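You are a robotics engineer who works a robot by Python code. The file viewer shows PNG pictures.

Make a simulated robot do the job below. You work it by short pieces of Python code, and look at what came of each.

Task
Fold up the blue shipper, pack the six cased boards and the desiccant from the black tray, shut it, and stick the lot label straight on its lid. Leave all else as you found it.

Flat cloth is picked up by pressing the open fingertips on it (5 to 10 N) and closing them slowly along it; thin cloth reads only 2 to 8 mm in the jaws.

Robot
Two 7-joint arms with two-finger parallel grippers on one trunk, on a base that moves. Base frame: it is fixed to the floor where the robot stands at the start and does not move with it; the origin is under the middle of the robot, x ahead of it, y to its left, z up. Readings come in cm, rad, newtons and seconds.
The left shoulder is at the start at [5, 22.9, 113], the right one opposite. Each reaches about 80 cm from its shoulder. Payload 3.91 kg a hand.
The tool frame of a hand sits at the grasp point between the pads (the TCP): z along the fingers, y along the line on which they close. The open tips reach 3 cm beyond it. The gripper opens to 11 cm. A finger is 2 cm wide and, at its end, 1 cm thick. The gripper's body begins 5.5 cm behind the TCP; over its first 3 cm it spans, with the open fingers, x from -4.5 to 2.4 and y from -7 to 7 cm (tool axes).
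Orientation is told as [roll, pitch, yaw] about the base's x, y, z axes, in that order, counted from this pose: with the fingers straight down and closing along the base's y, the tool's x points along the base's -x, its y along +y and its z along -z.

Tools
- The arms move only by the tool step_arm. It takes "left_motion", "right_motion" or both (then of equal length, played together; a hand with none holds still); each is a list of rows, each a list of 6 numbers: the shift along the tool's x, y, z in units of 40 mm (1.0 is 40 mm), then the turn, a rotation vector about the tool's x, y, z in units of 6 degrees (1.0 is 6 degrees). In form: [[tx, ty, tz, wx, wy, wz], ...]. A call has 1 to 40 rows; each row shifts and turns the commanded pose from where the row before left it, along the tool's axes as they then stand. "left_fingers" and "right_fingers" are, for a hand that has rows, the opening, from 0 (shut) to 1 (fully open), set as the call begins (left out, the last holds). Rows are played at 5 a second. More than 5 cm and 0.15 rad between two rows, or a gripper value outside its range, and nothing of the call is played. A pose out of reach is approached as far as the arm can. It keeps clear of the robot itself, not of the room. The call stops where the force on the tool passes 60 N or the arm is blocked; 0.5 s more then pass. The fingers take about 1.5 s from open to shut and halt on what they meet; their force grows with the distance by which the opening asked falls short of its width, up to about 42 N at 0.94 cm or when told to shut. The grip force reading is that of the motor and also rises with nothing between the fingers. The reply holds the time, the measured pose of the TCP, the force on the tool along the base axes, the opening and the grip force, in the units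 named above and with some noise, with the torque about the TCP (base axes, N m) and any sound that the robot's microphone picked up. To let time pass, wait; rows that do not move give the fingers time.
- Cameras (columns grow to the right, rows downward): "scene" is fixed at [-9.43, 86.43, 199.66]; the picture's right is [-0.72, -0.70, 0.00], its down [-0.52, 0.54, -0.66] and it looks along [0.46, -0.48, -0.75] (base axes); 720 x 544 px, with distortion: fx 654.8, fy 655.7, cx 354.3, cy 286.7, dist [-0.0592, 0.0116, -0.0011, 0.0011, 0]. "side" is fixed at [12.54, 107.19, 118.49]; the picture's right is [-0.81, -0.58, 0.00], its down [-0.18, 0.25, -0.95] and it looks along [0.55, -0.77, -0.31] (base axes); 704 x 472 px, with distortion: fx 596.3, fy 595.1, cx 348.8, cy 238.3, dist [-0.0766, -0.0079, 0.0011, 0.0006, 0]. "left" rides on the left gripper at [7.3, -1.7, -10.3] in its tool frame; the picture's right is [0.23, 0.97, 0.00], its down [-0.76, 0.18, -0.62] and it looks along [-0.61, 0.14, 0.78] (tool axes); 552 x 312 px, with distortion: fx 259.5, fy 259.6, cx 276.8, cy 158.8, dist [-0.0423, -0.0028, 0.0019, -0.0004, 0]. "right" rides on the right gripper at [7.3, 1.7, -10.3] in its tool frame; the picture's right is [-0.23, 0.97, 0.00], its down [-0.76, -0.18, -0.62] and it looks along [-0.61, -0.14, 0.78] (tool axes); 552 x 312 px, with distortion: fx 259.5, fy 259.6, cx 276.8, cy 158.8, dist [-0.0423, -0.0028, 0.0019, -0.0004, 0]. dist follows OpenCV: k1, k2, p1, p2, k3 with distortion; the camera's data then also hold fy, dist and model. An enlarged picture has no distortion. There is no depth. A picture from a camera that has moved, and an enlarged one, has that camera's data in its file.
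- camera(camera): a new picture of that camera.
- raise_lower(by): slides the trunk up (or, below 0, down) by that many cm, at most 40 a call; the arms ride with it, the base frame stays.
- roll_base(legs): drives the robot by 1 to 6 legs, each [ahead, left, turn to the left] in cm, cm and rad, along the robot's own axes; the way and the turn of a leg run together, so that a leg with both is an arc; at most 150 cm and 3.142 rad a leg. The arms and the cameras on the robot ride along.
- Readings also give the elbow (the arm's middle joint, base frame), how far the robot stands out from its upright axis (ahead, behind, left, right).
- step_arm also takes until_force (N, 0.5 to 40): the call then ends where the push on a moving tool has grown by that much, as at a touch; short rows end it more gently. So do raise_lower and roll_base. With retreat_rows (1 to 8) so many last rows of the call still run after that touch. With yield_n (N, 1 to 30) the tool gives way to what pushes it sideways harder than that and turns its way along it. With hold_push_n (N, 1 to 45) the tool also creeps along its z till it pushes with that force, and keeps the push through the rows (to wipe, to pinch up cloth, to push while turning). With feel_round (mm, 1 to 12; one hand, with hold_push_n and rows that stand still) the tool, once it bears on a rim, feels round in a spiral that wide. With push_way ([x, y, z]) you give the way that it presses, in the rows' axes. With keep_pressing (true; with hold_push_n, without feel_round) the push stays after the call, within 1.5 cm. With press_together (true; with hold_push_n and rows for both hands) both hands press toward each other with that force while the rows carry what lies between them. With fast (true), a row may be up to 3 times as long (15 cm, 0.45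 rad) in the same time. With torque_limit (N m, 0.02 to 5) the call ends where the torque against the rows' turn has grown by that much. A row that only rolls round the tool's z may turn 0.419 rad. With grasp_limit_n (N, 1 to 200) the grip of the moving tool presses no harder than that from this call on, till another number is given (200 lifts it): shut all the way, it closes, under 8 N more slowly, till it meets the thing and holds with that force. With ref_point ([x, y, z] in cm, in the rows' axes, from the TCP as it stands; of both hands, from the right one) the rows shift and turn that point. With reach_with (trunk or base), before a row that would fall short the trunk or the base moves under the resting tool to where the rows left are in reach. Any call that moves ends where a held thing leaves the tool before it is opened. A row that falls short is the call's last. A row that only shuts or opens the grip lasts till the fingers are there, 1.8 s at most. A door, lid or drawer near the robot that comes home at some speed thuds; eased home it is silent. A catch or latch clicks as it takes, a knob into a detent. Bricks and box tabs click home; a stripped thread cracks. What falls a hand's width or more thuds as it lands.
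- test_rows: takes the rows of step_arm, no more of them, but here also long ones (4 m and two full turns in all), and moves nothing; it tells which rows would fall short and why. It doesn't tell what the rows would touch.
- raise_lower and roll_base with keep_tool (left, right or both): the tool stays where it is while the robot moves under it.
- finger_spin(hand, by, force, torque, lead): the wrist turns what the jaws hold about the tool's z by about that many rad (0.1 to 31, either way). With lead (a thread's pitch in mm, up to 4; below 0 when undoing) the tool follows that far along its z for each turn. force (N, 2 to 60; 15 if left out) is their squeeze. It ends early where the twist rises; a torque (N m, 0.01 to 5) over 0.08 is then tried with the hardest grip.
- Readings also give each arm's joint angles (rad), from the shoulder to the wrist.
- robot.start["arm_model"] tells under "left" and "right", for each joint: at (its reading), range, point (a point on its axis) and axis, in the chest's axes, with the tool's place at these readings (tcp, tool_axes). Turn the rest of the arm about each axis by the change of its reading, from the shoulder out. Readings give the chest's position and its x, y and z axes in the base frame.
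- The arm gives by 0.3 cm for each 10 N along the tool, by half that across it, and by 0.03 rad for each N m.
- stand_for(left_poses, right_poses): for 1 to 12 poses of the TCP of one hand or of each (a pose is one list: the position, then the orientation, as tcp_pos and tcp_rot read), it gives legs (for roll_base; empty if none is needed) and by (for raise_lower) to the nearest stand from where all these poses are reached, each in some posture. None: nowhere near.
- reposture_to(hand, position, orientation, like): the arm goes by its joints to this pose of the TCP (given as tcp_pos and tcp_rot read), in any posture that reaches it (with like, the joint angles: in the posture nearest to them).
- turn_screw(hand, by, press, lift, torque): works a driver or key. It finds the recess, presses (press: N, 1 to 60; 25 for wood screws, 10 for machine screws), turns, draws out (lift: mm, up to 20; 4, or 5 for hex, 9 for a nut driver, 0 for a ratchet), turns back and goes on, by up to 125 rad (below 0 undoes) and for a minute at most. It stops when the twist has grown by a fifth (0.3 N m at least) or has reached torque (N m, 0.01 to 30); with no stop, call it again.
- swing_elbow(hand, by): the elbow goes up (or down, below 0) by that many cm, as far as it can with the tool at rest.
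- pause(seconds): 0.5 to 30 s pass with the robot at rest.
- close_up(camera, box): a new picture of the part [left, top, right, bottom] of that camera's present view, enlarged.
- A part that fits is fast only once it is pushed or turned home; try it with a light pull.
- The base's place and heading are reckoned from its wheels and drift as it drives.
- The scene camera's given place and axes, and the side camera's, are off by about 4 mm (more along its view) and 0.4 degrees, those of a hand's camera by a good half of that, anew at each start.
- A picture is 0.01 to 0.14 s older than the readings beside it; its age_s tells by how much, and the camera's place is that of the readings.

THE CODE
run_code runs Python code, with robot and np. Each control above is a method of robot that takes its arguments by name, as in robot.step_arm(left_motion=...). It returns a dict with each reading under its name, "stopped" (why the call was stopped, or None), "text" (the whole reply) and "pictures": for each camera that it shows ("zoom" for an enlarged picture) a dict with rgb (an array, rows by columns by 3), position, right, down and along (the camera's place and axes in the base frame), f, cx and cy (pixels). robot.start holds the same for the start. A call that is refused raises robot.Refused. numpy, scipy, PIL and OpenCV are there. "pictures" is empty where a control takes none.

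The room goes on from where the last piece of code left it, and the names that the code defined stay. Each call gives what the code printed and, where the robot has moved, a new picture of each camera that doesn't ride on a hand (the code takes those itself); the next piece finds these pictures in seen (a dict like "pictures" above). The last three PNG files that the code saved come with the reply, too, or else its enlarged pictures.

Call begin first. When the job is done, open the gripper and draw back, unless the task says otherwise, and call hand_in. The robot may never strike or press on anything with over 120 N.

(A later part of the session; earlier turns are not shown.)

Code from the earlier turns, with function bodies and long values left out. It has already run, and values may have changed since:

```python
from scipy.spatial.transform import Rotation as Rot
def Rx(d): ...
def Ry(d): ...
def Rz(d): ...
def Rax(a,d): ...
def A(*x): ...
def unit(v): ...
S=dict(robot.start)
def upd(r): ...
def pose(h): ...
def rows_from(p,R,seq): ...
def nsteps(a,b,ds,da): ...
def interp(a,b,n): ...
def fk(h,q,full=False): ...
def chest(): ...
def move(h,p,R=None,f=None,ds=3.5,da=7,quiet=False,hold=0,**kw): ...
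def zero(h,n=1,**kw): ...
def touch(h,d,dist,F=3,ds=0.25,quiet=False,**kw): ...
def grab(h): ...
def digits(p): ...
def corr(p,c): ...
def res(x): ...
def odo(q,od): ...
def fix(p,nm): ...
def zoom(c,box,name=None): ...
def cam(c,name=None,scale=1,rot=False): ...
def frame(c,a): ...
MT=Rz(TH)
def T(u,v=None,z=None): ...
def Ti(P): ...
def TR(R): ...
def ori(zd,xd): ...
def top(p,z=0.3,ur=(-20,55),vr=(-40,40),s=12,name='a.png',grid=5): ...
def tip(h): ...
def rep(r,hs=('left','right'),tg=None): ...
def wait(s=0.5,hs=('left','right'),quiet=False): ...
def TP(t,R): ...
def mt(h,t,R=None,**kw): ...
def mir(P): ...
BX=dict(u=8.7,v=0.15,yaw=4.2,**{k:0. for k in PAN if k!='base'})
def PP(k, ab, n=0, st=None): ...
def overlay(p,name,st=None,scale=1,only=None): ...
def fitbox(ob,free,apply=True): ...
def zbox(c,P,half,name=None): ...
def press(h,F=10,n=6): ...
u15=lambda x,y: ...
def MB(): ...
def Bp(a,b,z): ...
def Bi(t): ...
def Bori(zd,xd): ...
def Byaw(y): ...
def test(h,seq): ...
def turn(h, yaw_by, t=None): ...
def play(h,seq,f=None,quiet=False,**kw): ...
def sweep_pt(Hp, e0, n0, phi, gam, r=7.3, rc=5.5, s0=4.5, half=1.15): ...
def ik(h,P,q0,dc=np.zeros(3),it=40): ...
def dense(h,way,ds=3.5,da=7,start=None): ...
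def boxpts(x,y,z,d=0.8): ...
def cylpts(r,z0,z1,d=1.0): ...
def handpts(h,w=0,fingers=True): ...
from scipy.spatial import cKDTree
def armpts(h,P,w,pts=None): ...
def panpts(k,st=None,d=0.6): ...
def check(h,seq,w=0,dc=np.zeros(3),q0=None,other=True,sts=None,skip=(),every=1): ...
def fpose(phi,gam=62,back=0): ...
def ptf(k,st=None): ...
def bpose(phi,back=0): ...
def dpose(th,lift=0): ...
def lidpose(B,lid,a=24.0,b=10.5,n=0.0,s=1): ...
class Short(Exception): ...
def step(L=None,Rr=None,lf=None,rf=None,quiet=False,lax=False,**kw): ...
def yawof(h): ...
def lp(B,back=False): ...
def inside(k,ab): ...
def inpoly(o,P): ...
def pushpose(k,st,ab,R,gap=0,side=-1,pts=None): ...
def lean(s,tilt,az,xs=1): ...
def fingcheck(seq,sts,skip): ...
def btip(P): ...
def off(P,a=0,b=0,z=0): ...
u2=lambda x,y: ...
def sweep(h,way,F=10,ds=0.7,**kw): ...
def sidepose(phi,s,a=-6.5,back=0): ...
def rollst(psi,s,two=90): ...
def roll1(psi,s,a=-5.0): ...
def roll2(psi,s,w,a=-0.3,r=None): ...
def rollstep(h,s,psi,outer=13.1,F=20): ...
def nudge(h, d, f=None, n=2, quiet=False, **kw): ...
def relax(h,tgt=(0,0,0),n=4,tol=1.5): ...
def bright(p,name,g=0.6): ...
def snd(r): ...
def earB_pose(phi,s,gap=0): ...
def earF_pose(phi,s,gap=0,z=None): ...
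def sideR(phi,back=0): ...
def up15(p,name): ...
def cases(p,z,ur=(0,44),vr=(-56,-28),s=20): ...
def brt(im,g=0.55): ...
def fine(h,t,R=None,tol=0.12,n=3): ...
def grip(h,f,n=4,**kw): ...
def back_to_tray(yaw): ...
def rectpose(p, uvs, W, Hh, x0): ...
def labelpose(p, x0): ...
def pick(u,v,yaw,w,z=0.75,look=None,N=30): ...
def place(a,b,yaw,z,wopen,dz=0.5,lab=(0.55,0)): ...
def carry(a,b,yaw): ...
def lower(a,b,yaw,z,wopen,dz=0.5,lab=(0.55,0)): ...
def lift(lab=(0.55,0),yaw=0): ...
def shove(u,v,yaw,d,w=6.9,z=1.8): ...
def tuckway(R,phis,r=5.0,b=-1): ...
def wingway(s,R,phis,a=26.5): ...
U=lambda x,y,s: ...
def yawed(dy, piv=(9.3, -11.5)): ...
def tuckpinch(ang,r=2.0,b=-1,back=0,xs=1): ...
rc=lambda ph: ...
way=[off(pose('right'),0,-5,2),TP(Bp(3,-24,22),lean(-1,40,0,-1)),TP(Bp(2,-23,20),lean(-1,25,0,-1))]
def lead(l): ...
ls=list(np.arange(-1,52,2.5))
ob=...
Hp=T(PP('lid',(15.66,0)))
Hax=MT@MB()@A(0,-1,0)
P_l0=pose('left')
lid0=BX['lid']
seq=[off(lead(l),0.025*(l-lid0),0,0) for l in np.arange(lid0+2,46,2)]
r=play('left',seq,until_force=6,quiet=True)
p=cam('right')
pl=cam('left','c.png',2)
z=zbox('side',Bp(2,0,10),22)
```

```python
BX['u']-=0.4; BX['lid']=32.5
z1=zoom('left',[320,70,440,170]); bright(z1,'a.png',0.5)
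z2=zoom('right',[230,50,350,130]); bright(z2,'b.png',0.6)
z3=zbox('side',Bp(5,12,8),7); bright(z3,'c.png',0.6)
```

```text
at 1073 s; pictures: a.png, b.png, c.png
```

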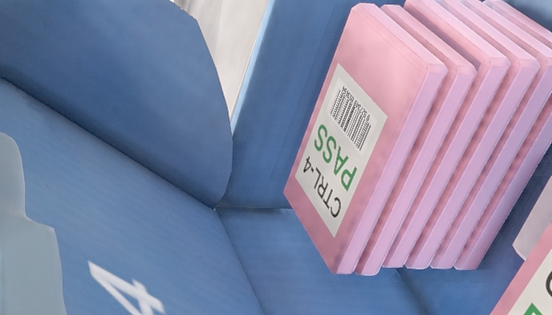

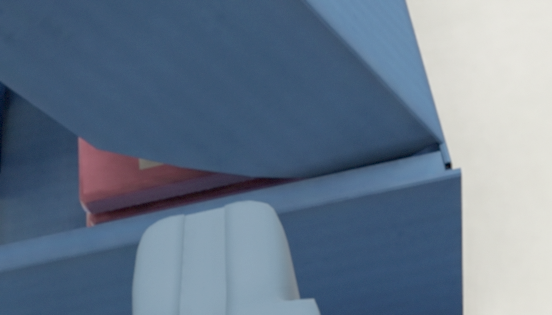

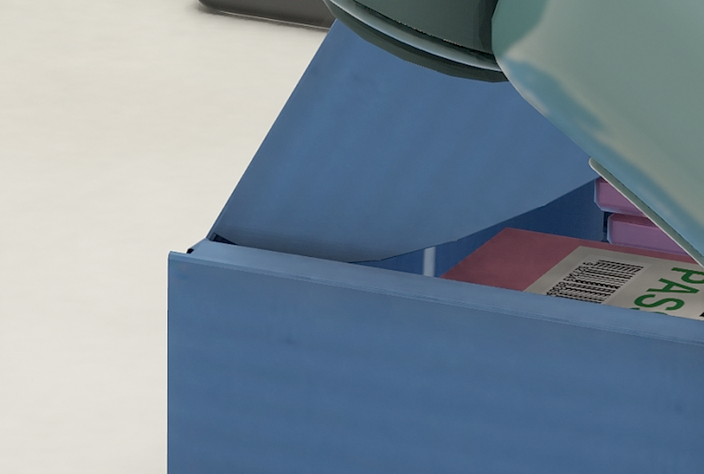

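```python
BX['lid']=32.5
Hp=T(PP('lid',(15.66,0))); P_l0=pose('left'); lid0=BX['lid']
for l0,l1 in ((33.5,38),(38.5,42),(42.5,46)):
    r=play('left',[lead(l) for l in np.arange(l0,l1,1.0)],until_force=8,quiet=True); wait(0.5,hs=('left',))
    if r.get('stopped'): break
    BX['lid']=l1-0.5
print(S['left_joint angles'])
p=cam('right'); overlay(p,'a.png',scale=2)
pl=cam('left'); bright(pl,'c.png',0.6)
z=zbox('side',Bp(2,0,10),22); overlay(z,'b.png',scale=1.5)
```

```text
L tip [ 4.65  0.01 19.71] meanF [-1.91  0.24  4.82] M [ 0.01 -0.18  0.05] w 0.16
  L tip [ 3.86 -0.1  18.53] meanF [-1.24  1.41  3.1 ] M [ 0.03 -0.07  0.  ] w 0.16
  L tip [ 3.06 -0.1  17.71] meanF [ 0.36 -0.05  0.89] M [-0.1   0.01 -0.02] w 0.16
[-0.183, 0.052, 0.253, 2.258, -1.389, 1.695, -3.007]
at 1079 s; pictures: scene, side, a.png, c.png, b.png
```

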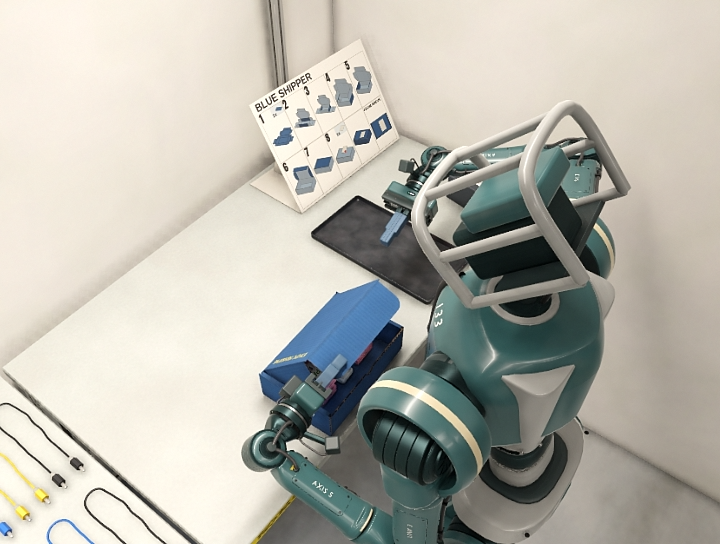

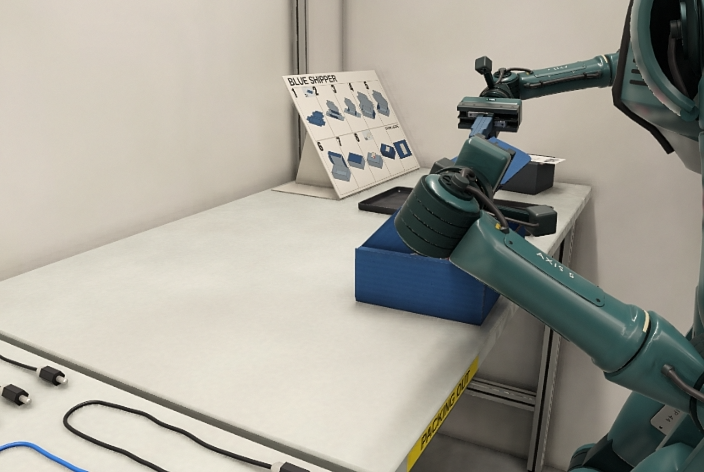

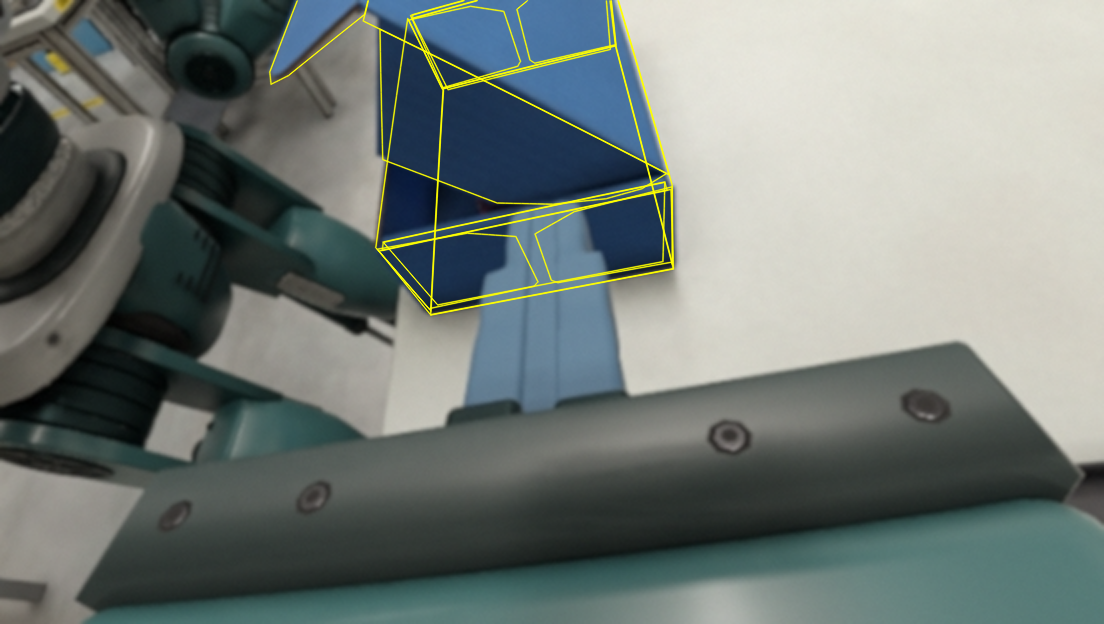

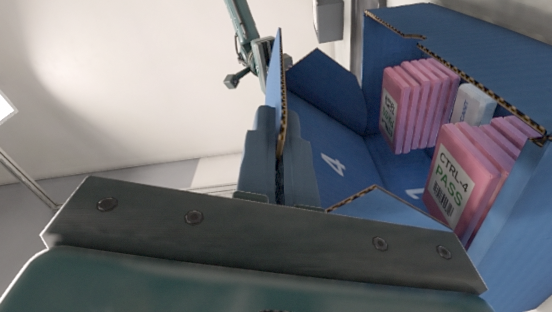

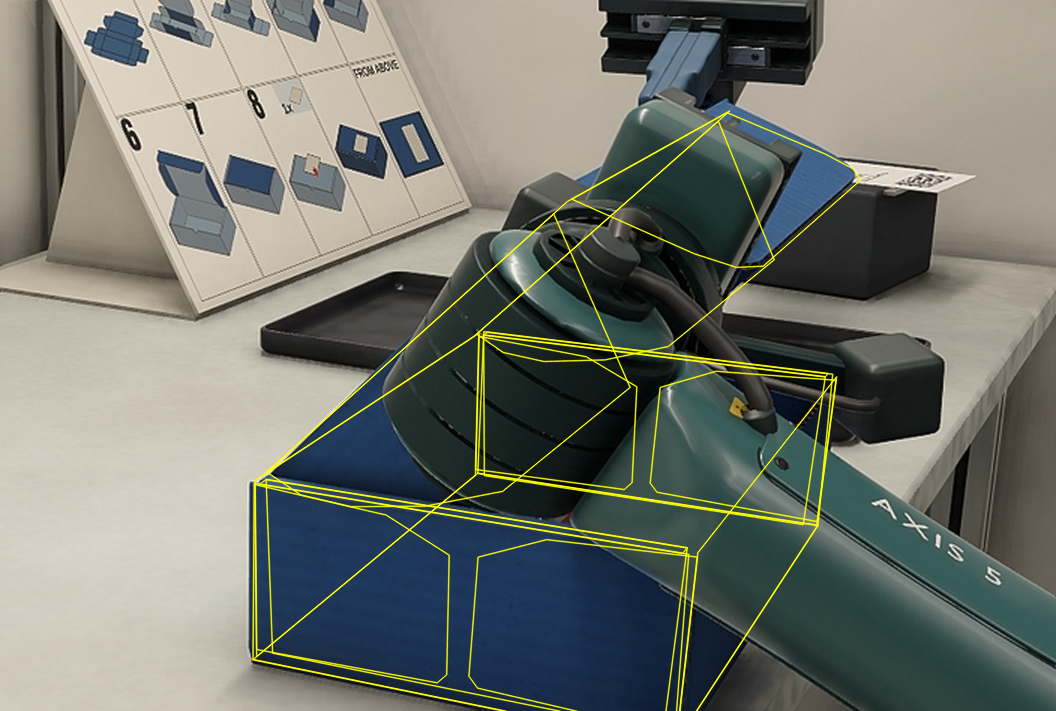

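```python
P=pose('left')
seq=dense('left',[(P[0]+MT@A(10,0,0.0),P[1])],ds=0.4); test('left',seq)
r=play('left',seq,until_force=12,quiet=True); rep(r,['left']); wait(0.5,hs=('left',))
d=tip('left')-Ti(P[0]+3*P[1][:,2]); BX['u']+=d[0]; BX['v']+=d[1]; print(d,S['left_joint angles'])
play('right',dense('right',[TP(Bp(1,-21,19),lean(-1,60,0,-1))]),quiet=True); wait(0.5,quiet=True)
p=cam('right'); overlay(p,'a.png',scale=2)
pl=cam('left'); overlay(pl,'c.png',scale=2)
z=zbox('scene',Bp(0,0,8),22); overlay(z,'b.png',scale=1.5)
```

```text
left every row is in reach
SHORT [('left hand out of reach, approached as far as the arm can', "row 24 (row 24: the arm would meet the robot's body; short by 0.3 cm and 0.0 rad)")]
L tip [12.16 -0.35 17.82] z [ 0.03 -1.    0.  ] F [-2.9  0.3  4.1] w 0.16 41.9 
   left hand out of reach, approached as far as the arm can row 24 (row 24: the arm would meet the robot's body; short by 0.3 cm and 0.0 rad)
  L tip [12.16 -0.35 17.82] meanF [-3.26  0.02  3.88] M [-0.11 -0.13 -0.1 ] w 0.16
[ 9.09 -0.25  0.11] [0.138, -0.052, 0.276, 1.963, -1.534, 1.812, -3.011]
at 1086 s; pictures: scene, side, a.png, c.png, b.png
```

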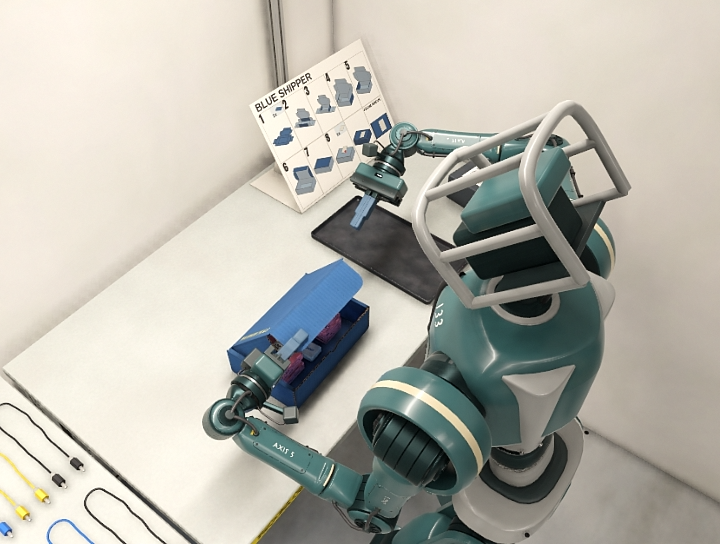

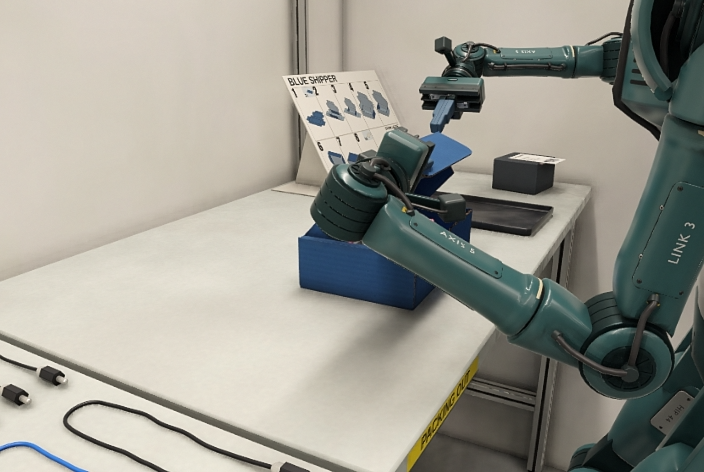

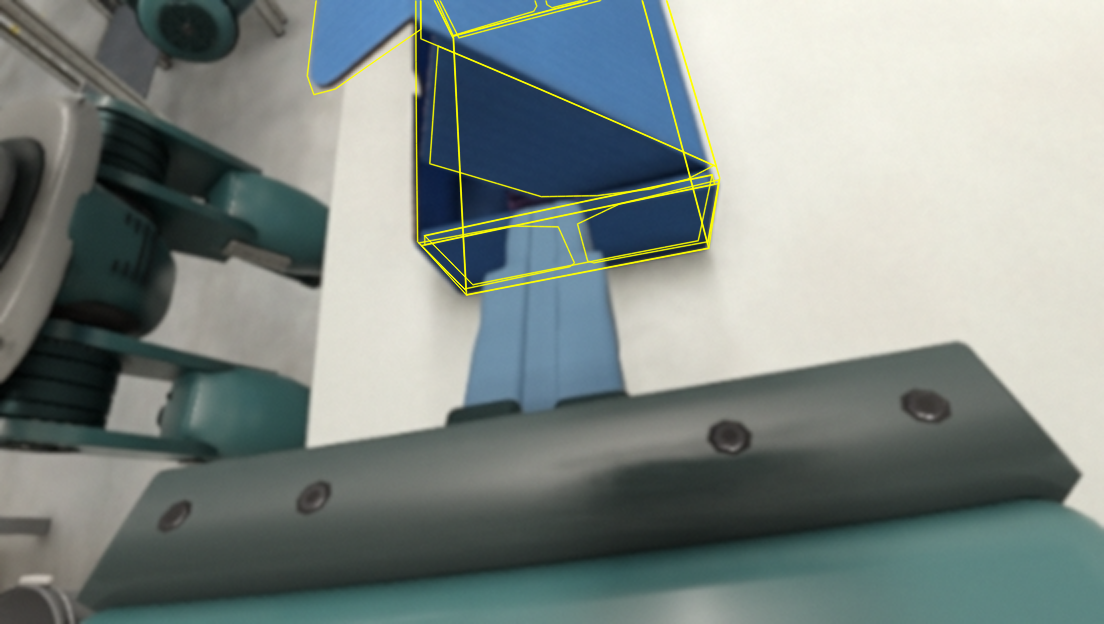

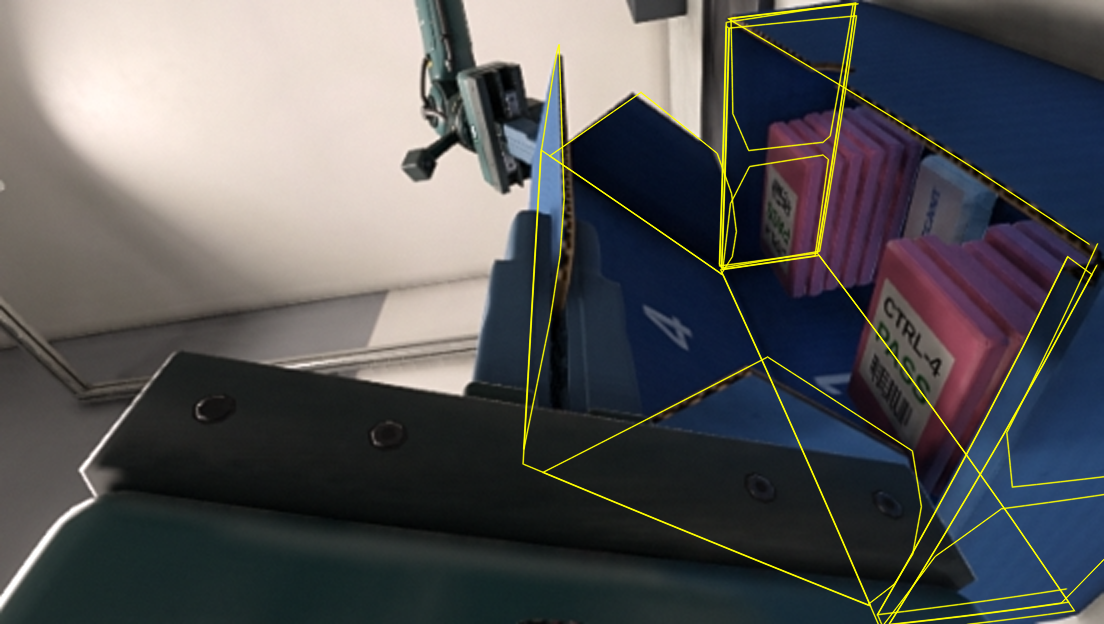

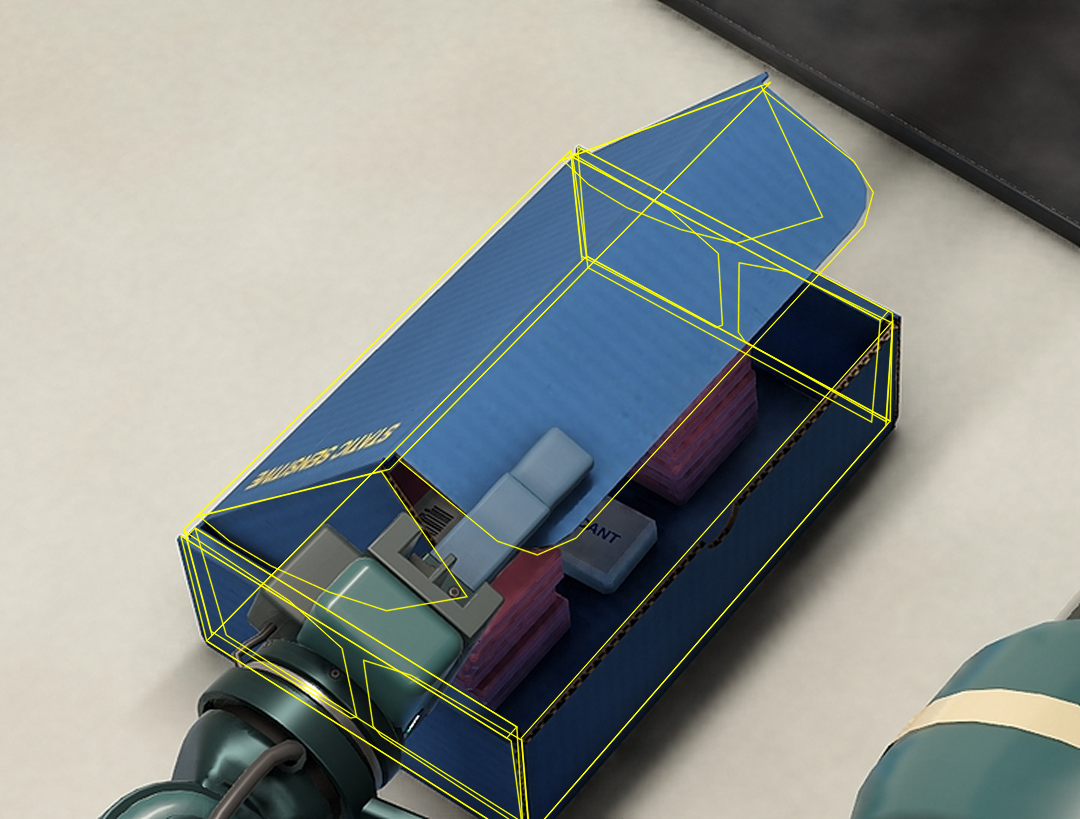

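```python
ob=[(z,'lid',(32.06,11.78),U(393,456,1.5)),(z,'lid',(32.06,-11.78),U(766,75,1.5)),(z,'sR',(-8.15,-20.17,-0.15),U(898,317,1.5)),(z,'sL',(8.15,20.17,-0.15),U(179,538,1.5)),(z,'lid',(15.66,11.78),U(203,521,1.5)),(z,'sL',(-8.15,20.78,-0.15),U(522,730,1.5)),
    (p,'sR',(-8.15,-20.17,-0.15),U(417,243,2)),(p,'sR',(8.15,-20.17,-0.15),U(716,182,2)),(p,'lid',(32.06,-11.78),U(413,22,2)),(p,'lid',(15.66,-11.78),U(706,163,2)),(p,'tuck',(38.1,-10.7),U(320,87,2)),(pl,'wR',(29.2,-18.1),U(634,93,2)),(pl,'sR',(-8.15,-20.78,-0.15),U(728,20,2))]
fitbox(ob,['u','v','yaw','B','lid','tuck'])
overlay(z,'b.png',scale=1.5)
RR=lean(-1,25,0,-1)
for nm,RR in (('vert-90',Byaw(-90)),('lean20',lean(-1,20,0,-1)),('yaw0',Byaw(-10))):
    Pp=pushpose('lid',BX,(15.66+7.0,-1.5),RR); hi=off(Pp,1,0,9)
    app=[TP(Bp(4,-16,25),RR),hi,Pp]; seq=dense('right',app); print(nm,btip(Pp)); check('right',seq,0,every=1); test('right',seq)
```

```text
{'u': 19.0, 'v': -6.78, 'yaw': 2.08, 'B': 90.16, 'lid': 41.93, 'tuck': 71.04} res [-0.33  0.2   0.03 -0.02 -0.25 -0.17  0.32  0.09 -0.03  0.06 -0.1  -0.01  0.09 -0.04 -0.41 -0.02  0.15  0.11  0.08  0.19 -0.09  0.14 -0.21 -0.15 -0.09  0.2 ]
vert-90 [ 4.31 -1.5  13.24]
right 17 {'err': (0.0, 16), 'ang': (0.0, 16), 'marg': (0.3, 8, 6), 'other': (7.2, 16), 'table': (13.2, 16), 'body': (2.1, 16, 'lid')} q [ 1.66  0.18 -1.7   1.37 -1.46  1.48 -0.44]
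right every row is in reach
lean20 [ 4.48 -1.5  13.4 ]
right 14 {'err': (0.0, 13), 'ang': (0.0, 13), 'marg': (0.48, 5, 6), 'other': (10.0, 13), 'table': (13.1, 13), 'body': (1.0, 13, 'lid')} q [ 1.56  0.4  -1.59  1.5  -1.41  1.24 -0.54]
right every row is in reach
yaw0 [ 4.4  -1.5  13.32]
right 22 {'err': (0.0, 21), 'ang': (0.0, 21), 'marg': (0.28, 11, 6), 'other': (7.3, 21), 'table': (13.3, 21), 'body': (4.1, 21, 'lid')} q [ 1.65  0.18 -1.69  1.36 -1.47  1.48 -1.84]
right every row is in reach
at 1086 s; pictures: scene, side, b.png
```

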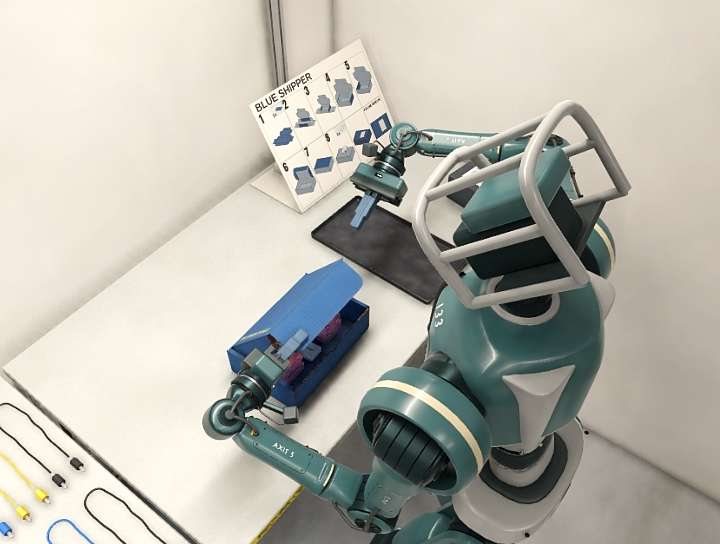

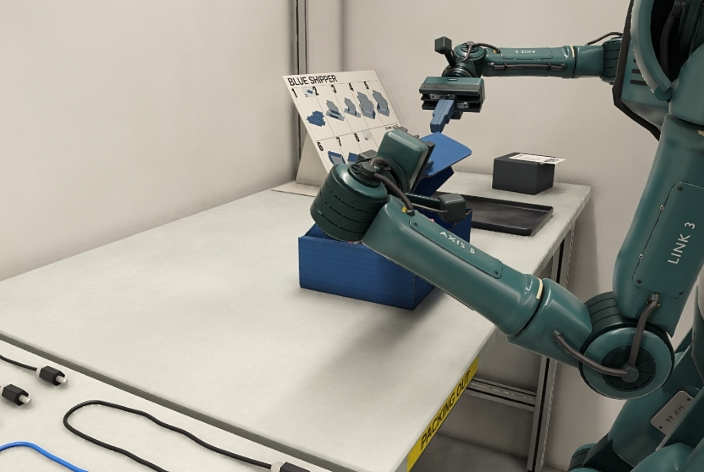

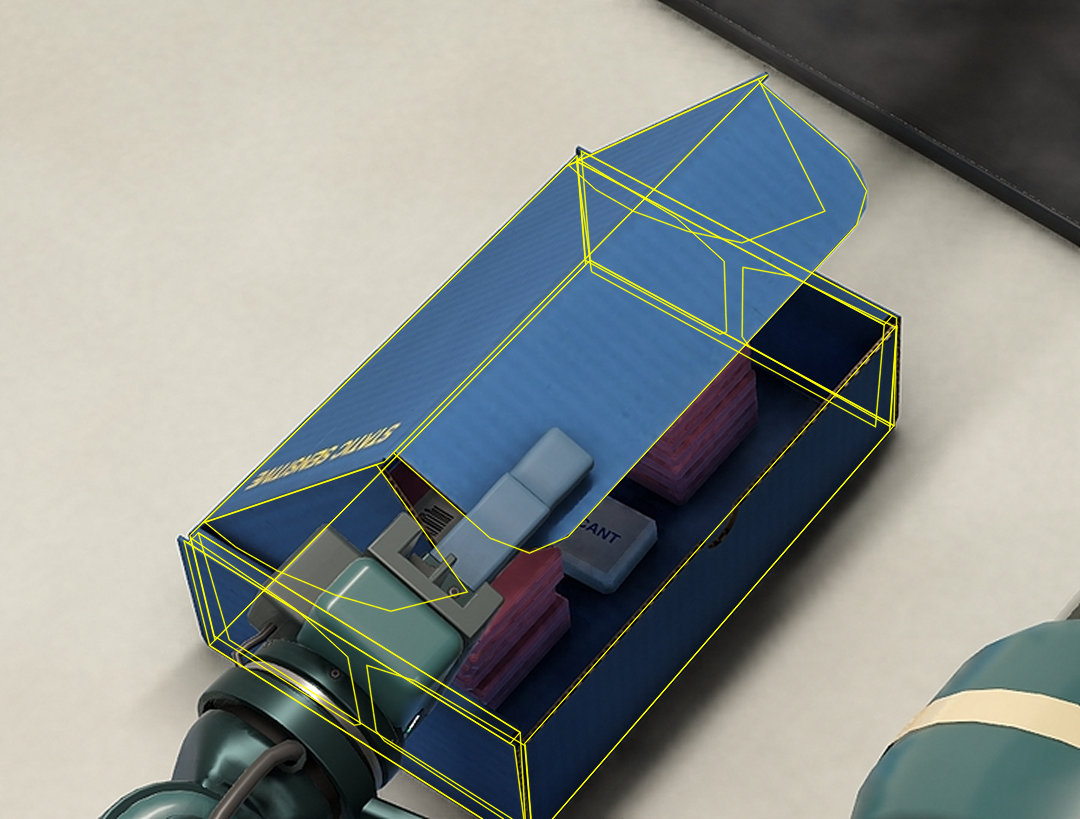

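```python
RR=Byaw(0)
def lidtouch(lid,l=7.0,b=0,R=None,gap=0,B=None):
    st=dict(BX,lid=lid) if B is None else dict(BX,lid=lid,B=B)
    return pushpose('lid',st,(15.66+l,b),RR if R is None else R,gap=gap)
Pp=lidtouch(BX['lid']); pre=lidtouch(BX['lid'],gap=1.5); hi=off(pre,0,0,10)
app=[TP(Bp(5,-16,25),Byaw(-60)),hi,pre]; seq=dense('right',app); check('right',seq,8,every=1)
r=play('right',seq,f=8/11,quiet=True); rep(r,['right'])
nrm=MT@(ptf('lid')[0]@A(0,0,1)); print(nrm)
r=touch('right',nrm,2.3,F=2.5,ds=0.15,quiet=True); print(btip(pose('right')),btip(Pp),r.get('stopped')); wait(0.5)
grip('left',1.6/11,4); wait(0.5)
P=pose('left'); seq=dense('left',[off(P,0,7.5,0)],ds=0.8); test('left',seq)
r=play('left',seq,until_force=5,quiet=True); rep(r); print(S['left_joint angles'])
z=zbox('scene',Bp(0,0,8),22); overlay(z,'b.png',scale=1.5)
```

```text
right 22 {'err': (0.0, 21), 'ang': (0.0, 21), 'marg': (0.29, 9, 6), 'other': (8.3, 21), 'table': (14.2, 21), 'body': (6.3, 21, 'lid')} q [ 1.66  0.12 -1.68  1.27 -1.45  1.5  -2.04]
R tip [24.66 -6.37 14.68] z [ 0.    0.01 -1.  ] F [ 1.1  0.4 -0.4] w 8.02 0.0 
[-0.73 -0.12 -0.67]
[ 4.63 -0.05 13.28] [ 4.31  0.   13.24] stopped in row 12 (right hand): the force on the tool changed by as much as was asked; the commanded pose now lies on the row's line, as far along as the tool got
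  L tip [12.25 -0.29 17.76] meanF [-1.1  -0.12  1.2 ] M [-0.04 -0.01 -0.01] w 0.16
  R tip [23.63 -6.66 13.28] meanF [ 0.93 -0.5   0.65] M [ 0.07 -0.02 -0.01] w 8.02
  L tip [12.25 -0.29 17.76] meanF [ 0.25 -0.07 -0.26] M [ 0.    0.02 -0.06] w 1.62
  R tip [23.67 -6.66 13.28] meanF [ 0.33 -0.11  0.63] M [ 0.03  0.02 -0.01] w 8.02
left left hand would fall short: row 1, 2, 3, 4, 6 (row 1: the arm would meet the robot's body; short by 0.7 cm and 0.0 rad; another posture of the arm reaches the last pose; with reach_with the robot looks for a place from which the rows are in reach)
SHORT [('left hand out of reach, approached as far as the arm can', "row 1 (row 1: the arm would meet the robot's body; short by 0.8 cm and 0.0 rad)"), ('left', 'err', np.float64(7.499999999999999), np.float64(0.0))]
Traceback (most recent call last):
  File "code134", line 12, in <module>
    r=play('left',seq,until_force=5,quiet=True); rep(r); print(S['left_joint angles'])
  File "code17", line 21, in play
    r=step(L=s,lf=f,quiet=q,**kw) if h=='left' else step(Rr=s,rf=f,quiet=q,**kw)
      ~~~~^^^^^^^^^^^^^^^^^^^^^^^
  File "code34", line 13, in step
    if not lax and any(b[1]=='err' for b in bad): raise Short()
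                                                  ^^^^^^^^^^^^^
Short
at 1096 s; pictures: scene, side
```

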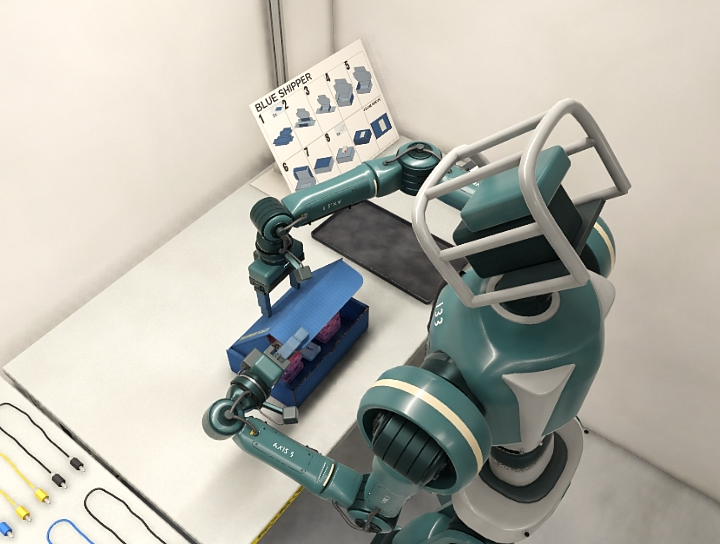

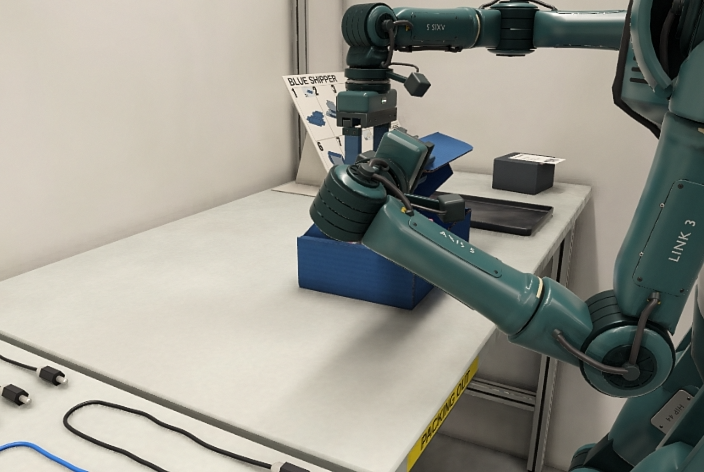

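```python
P=pose('left'); print(S['left_joint angles'],Ti(S['left_elbow']) if 'left_elbow' in S else None)
for ang in (6,10,14):
    Q=Rot.from_rotvec(Hax*np.radians(-ang)).as_matrix(); P2=(P[0],Q@P[1])
    seq=dense('left',[P2,off(P2,0,7.5,0)],ds=0.8,da=3); print(ang); test('left',seq); check('left',seq,1.6,every=3); 
    tr=[cKDTree(handpts('left',1.6,True)@q[1].T+q[0]) for q in seq[::3]]; print([round(min(t_.query(panpts('wL',BX))[0].min() for t_ in tr),2)])
```

```text
[0.134, -0.054, 0.276, 1.957, -1.534, 1.813, -3.018] [-14.54  13.29   5.29]
6
left every row is in reach
left 12 {'err': (0.0, 11), 'ang': (0.0, 11), 'marg': (0.03, 0, 7), 'other': (6.8, 0), 'table': (6.6, 0), 'body': (2.8, 0, 'wL')} q [ 0.11  0.23  0.31  1.87 -1.27  1.76 -2.95]
[np.float64(0.54)]
10
left every row is in reach
left 14 {'err': (0.0, 13), 'ang': (0.0, 13), 'marg': (0.03, 0, 7), 'other': (6.8, 0), 'table': (6.6, 0), 'body': (2.7, 0, 'wL')} q [ 0.1   0.24  0.3   1.87 -1.26  1.74 -2.88]
[np.float64(0.53)]
14
left every row is in reach
left 15 {'err': (0.0, 14), 'ang': (0.0, 14), 'marg': (0.03, 0, 7), 'other': (6.8, 0), 'table': (6.6, 0), 'body': (2.7, 0, 'wL')} q [ 0.1   0.26  0.29  1.87 -1.25  1.72 -2.82]
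[np.float64(0.53)]
at 1096 s; pictures: scene, side
```

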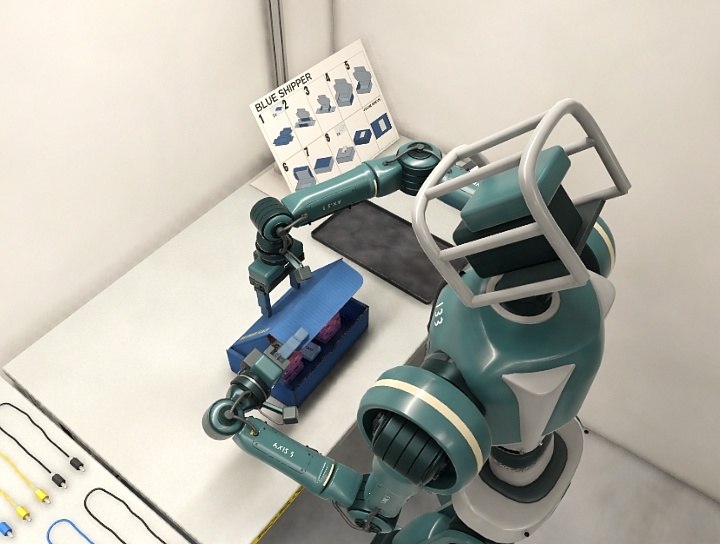

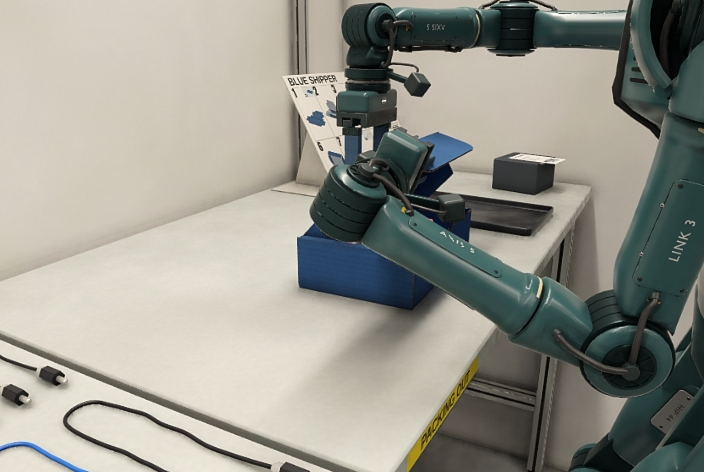

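```python
Q=Rot.from_rotvec(Hax*np.radians(-10)).as_matrix(); P2=(P[0],Q@P[1])
r=play('left',dense('left',[P2,off(P2,0,8,0)],ds=0.8,da=3),until_force=5,quiet=True); rep(r); 
assert not r.get('stopped')
way=[TP(Bp(-7,18,19),lean(1,85,0,-1)),TP(Bp(-12,16,17),lean(1,55,20,-1))]
seq=dense('left',way); check('left',seq,1.6,every=2); test('left',seq)
r=play('left',seq,f=0,quiet=True); rep(r); print(S['left_joint angles'],Ti(S['left_elbow'])); wait(0.5)
pl=cam('left'); overlay(pl,'c.png',scale=2)
z=zbox('scene',Bp(0,0,8),22); overlay(z,'b.png',scale=1.5)
```

```text
L tip [12.14  7.6  17.76] z [ 0.03 -1.    0.  ] F [ 0.2 -0.4  0.4] w 1.62 0.0 
R tip [23.69 -6.65 13.3 ] z [ 0.    0.01 -1.  ] F [1.4 0.2 1.3] w 8.02 0.0 
left 21 {'err': (0.0, 20), 'ang': (0.0, 20), 'marg': (0.04, 20, 4), 'other': (11.3, 0), 'table': (7.5, 0), 'body': (10.9, 0, 'lid')} q [-0.26  0.86  0.31  2.47 -1.54  1.26 -0.56]
left every row is in reach
L tip [ 6.34  8.73 16.94] z [ 0.31 -0.76 -0.57] F [-0.3  0.4  0.2] w 0.0 32.6 
R tip [23.68 -6.65 13.29] z [ 0.    0.01 -1.  ] F [0.9 0.2 1. ] w 8.02 0.0 
[-0.223, 0.773, 0.319, 2.482, -1.569, 1.347, -0.552] [-23.65  36.83  13.71]
  L tip [ 6.37  8.74 16.96] meanF [ 0.37 -0.07 -0.01] M [-0.01  0.   -0.02] w 0.0
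  R tip [23.67 -6.65 13.29] meanF [ 1.13 -0.31  1.11] M [ 0.05 -0.03 -0.05] w 8.02
at 1106 s; pictures: scene, side, c.png, b.png
```

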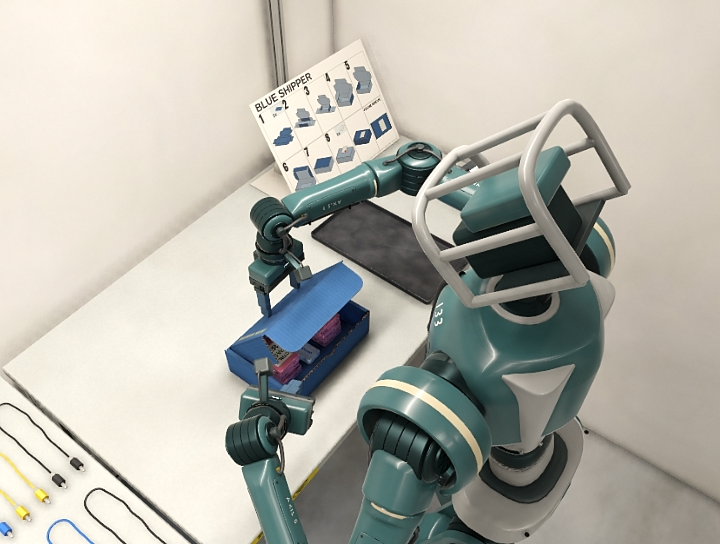

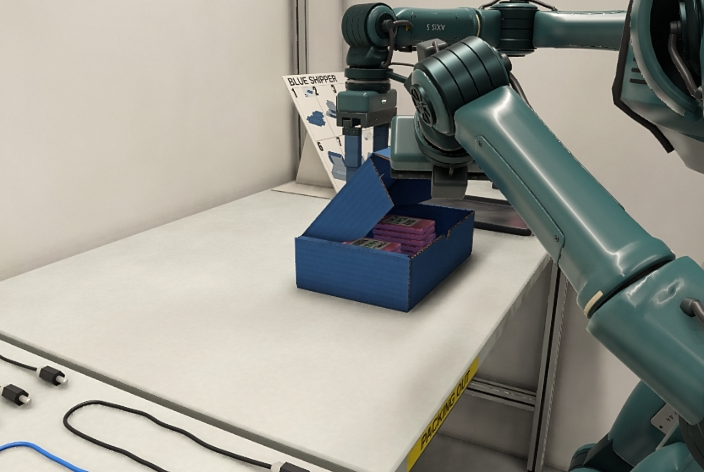

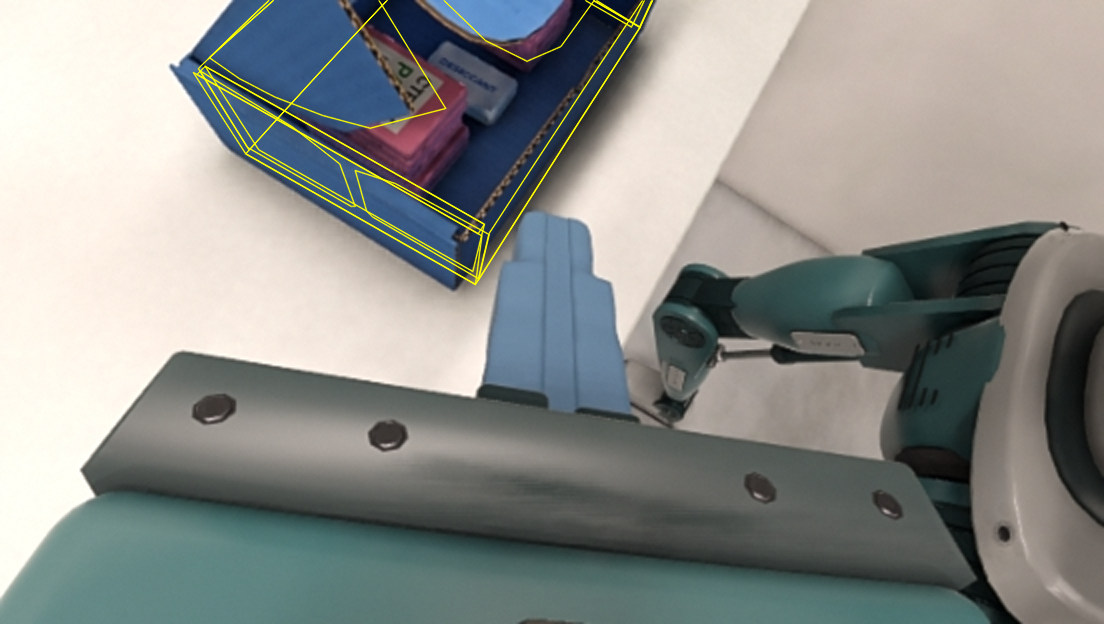

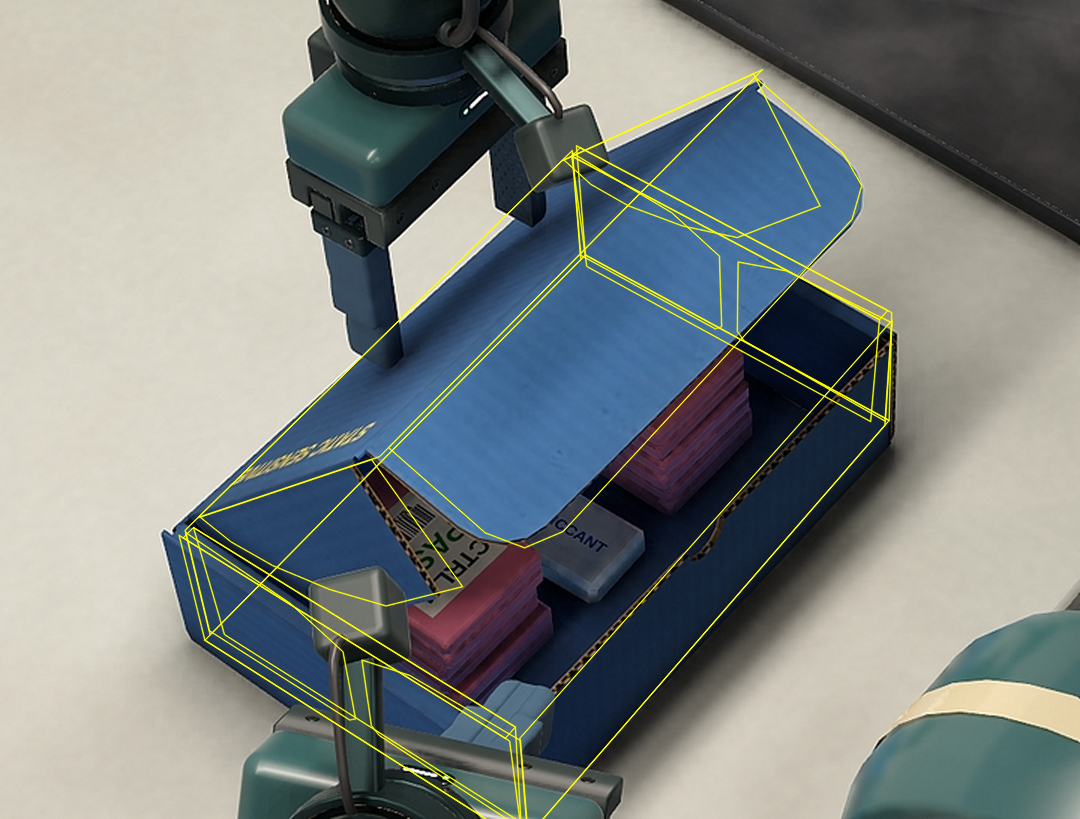

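```python
ob=[(z,'lid',(32.06,11.78),U(359,458,1.5)),(z,'lid',(32.06,-11.78),U(756,82,1.5)),(z,'sR',(-8.15,-20.17,-0.15),U(895,333,1.5)),(z,'sL',(8.15,20.17,-0.15),U(164,532,1.5)),(z,'lid',(15.66,11.78),U(188,520,1.5)),(z,'wL',(29.2,18.1),U(437,595,1.5)),(z,'tuck',(38.1,10.7),U(505,541,1.5)),
    (pl,'sL',(8.15,20.17,-0.15),U(172,66,2)),(pl,'sL',(-8.15,20.78,-0.15),U(457,228,2)),(pl,'wL',(29.2,18.1),U(412,108,2)),(pl,'lid',(15.66,11.78),U(194,55,2)),(pl,'tuck',(38.1,10.7),U(503,42,2))]
fitbox(ob,['u','v','yaw','B','lid','tuck','wL'])
overlay(z,'b.png',scale=1.5)
Rp,tp=ptf('lid'); print('right tip in lid frame',(tip('right')-tp)@Rp)
for nm,RG in (('a',lean(1,50,45,-1)),('b',lean(1,65,45,-1)),('c',lean(1,35,60,-1)),('d',lean(1,60,90,-1)),('e',lean(1,75,30,-1))):
    st=dict(BX,lid=61); tk=[60,70,80,90,100,106]
    W=[pushpose('tuck',dict(st,tuck=t_),(32.06+5.2,2),RG) for t_ in tk]
    app=[off(W[0],-3,4,1),W[0]]; seq=dense('left',app); print(nm,[btip(w).round(1).tolist() for w in W[::5]])
    q=check('left',seq,0,every=3,sts=[st]*99); check('left',W,0,q0=q,sts=[dict(st,tuck=t_) for t_ in tk]); fingcheck(W,[dict(st,tuck=t_) for t_ in tk],('tuck',)); test('left',dense('left',app+W))
```

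```text
{'u': 19.15, 'v': -6.14, 'yaw': -0.95, 'B': 92.08, 'lid': 39.14, 'tuck': 58.96, 'wL': 94.48} res [-0.36  0.    0.18  0.07 -0.52 -0.15 -0.04 -0.14 -0.16 -0.23 -0.15 -0.12 -0.33 -0.05  0.43  0.05  0.07  0.13  0.3   0.21  0.17  0.06  0.14  0.06]
right tip in lid frame [22.41 -0.44 -1.17]
a [[-11.4, 2.0, 12.8], [-8.6, 2.0, 10.0]]
left 6 {'err': (10.1, 3), 'ang': (15.2, 3), 'marg': (0.0, 0, 4), 'other': (6.8, 5), 'table': (12.0, 5), 'body': (4.5, 5, 'tuck')} q [ 0.21  0.61 -0.69  2.51 -2.7   1.39  0.35]
left 6 {'err': (4.0, 0), 'ang': (5.9, 0), 'marg': (0.0, 0, 4), 'other': (4.8, 5), 'table': (9.2, 5), 'body': (1.8, 5, 'lid')} q [ 0.27  0.68 -0.77  2.48 -2.69  1.22  0.37]
 fingers (1.8, 5, 'F')
left left hand would fall short: row 1, 2, 3, 4 (row 1: joint 4 at its end (1 is at the shoulder); short by 1.6 cm and 0.07 rad; another posture of the arm reaches the last pose; with reach_with the robot looks for a place from which the rows are in reach)
b [[-11.5, 2.0, 13.0], [-8.5, 2.0, 9.9]]
left 6 {'err': (9.6, 3), 'ang': (12.9, 3), 'marg': (0.0, 0, 4), 'other': (10.8, 5), 'table': (12.1, 5), 'body': (3.5, 5, 'tuck')} q [-0.4   0.11 -0.26  2.51 -2.64  1.17 -0.45]
left 6 {'err': (3.9, 0), 'ang': (5.4, 0), 'marg': (0.0, 0, 4), 'other': (8.7, 5), 'table': (9.0, 5), 'body': (1.9, 5, 'lid')} q [-0.36 -0.02 -0.19  2.46 -2.57  1.16 -0.63]
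 fingers (1.6, 5, 'F')
left left hand would fall short: row 1, 2, 3, 4 (row 1: joint 4 at its end (1 is at the shoulder); short by 1.6 cm and 0.07 rad; another posture of the arm reaches the last pose; with reach_with the robot looks for a place from which the rows are in reach)
c [[-11.2, 2.0, 12.5], [-8.7, 2.0, 10.0]]
left 8 {'err': (7.8, 3), 'ang': (13.4, 4), 'marg': (0.0, 0, 4), 'other': (3.4, 7), 'table': (11.9, 7), 'body': (6.4, 7, 'tuck')} q [ 1.    0.61 -1.31  2.51 -2.5   1.67  1.14]
left 6 {'err': (0.6, 0), 'ang': (1.0, 0), 'marg': (0.0, 0, 4), 'other': (1.3, 5), 'table': (9.4, 5), 'body': (3.5, 5, 'lid')} q [ 0.99  0.65 -1.36  2.44 -2.54  1.54  1.09]
 fingers (2.0, 5, 'F')
left left hand would fall short: row 1, 2, 3, 4, 5, 6, 7, 8 (row 1: joint 4 at its end (1 is at the shoulder); short by 1.1 cm and 0.07 rad; another posture of the arm reaches the last pose; with reach_with the robot looks for a place from which the rows are in reach)
d [[-11.2, 2.0, 12.5], [-8.0, 2.0, 9.9]]
left 12 {'err': (18.8, 7), 'ang': (37.5, 7), 'marg': (0.0, 0, 4), 'other': (11.4, 11), 'table': (11.7, 11), 'body': (7.3, 11, 'tuck')} q [-1.15 -0.4  -0.85  2.51 -2.86  0.38 -1.22]
left 6 {'err': (12.0, 5), 'ang': (33.8, 0), 'marg': (0.0, 0, 1), 'other': (8.2, 5), 'table': (9.0, 5), 'body': (7.1, 5, 'tuck')} q [-1.15 -0.4  -0.67  2.48 -2.86  0.57 -0.97]
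 fingers (1.5, 5, 'F')
left left hand would fall short: row 1, 2, 3, 4, 5, 6, 7, 8, 9, 10, 11, 12 (row 1: joint 4 at its end (1 is at the shoulder); short by 0.7 cm and 0.07 rad; another posture of the arm reaches the last pose; with reach_with the robot looks for a place from which the rows are in reach)
e [[-11.6, 2.0, 13.2], [-8.6, 2.0, 10.0]]
left 5 {'err': (1.4, 1), 'ang': (2.1, 1), 'marg': (0.0, 0, 4), 'other': (12.0, 4), 'table': (11.2, 4), 'body': (1.5, 4, 'tuck')} q [-0.35  0.31 -0.13  2.45 -2.04  1.   -0.75]
left 6 {'err': (0.0, 5), 'ang': (0.0, 5), 'marg': (0.06, 0, 4), 'other': (10.8, 5), 'table': (7.9, 5), 'body': (0.4, 5, 'lid')} q [-0.28  0.3  -0.15  2.29 -1.98  0.96 -0.86]
 fingers (1.6, 5, 'F')
left left hand would fall short: row 1, 2, 3 (row 1: joint 4 at its end (1 is at the shoulder); short by 1.0 cm and 0.035 rad; another posture of the arm reaches the last pose; with reach_with the robot looks for a place from which the rows are in reach)
at 1106 s; pictures: scene, side, b.png
```

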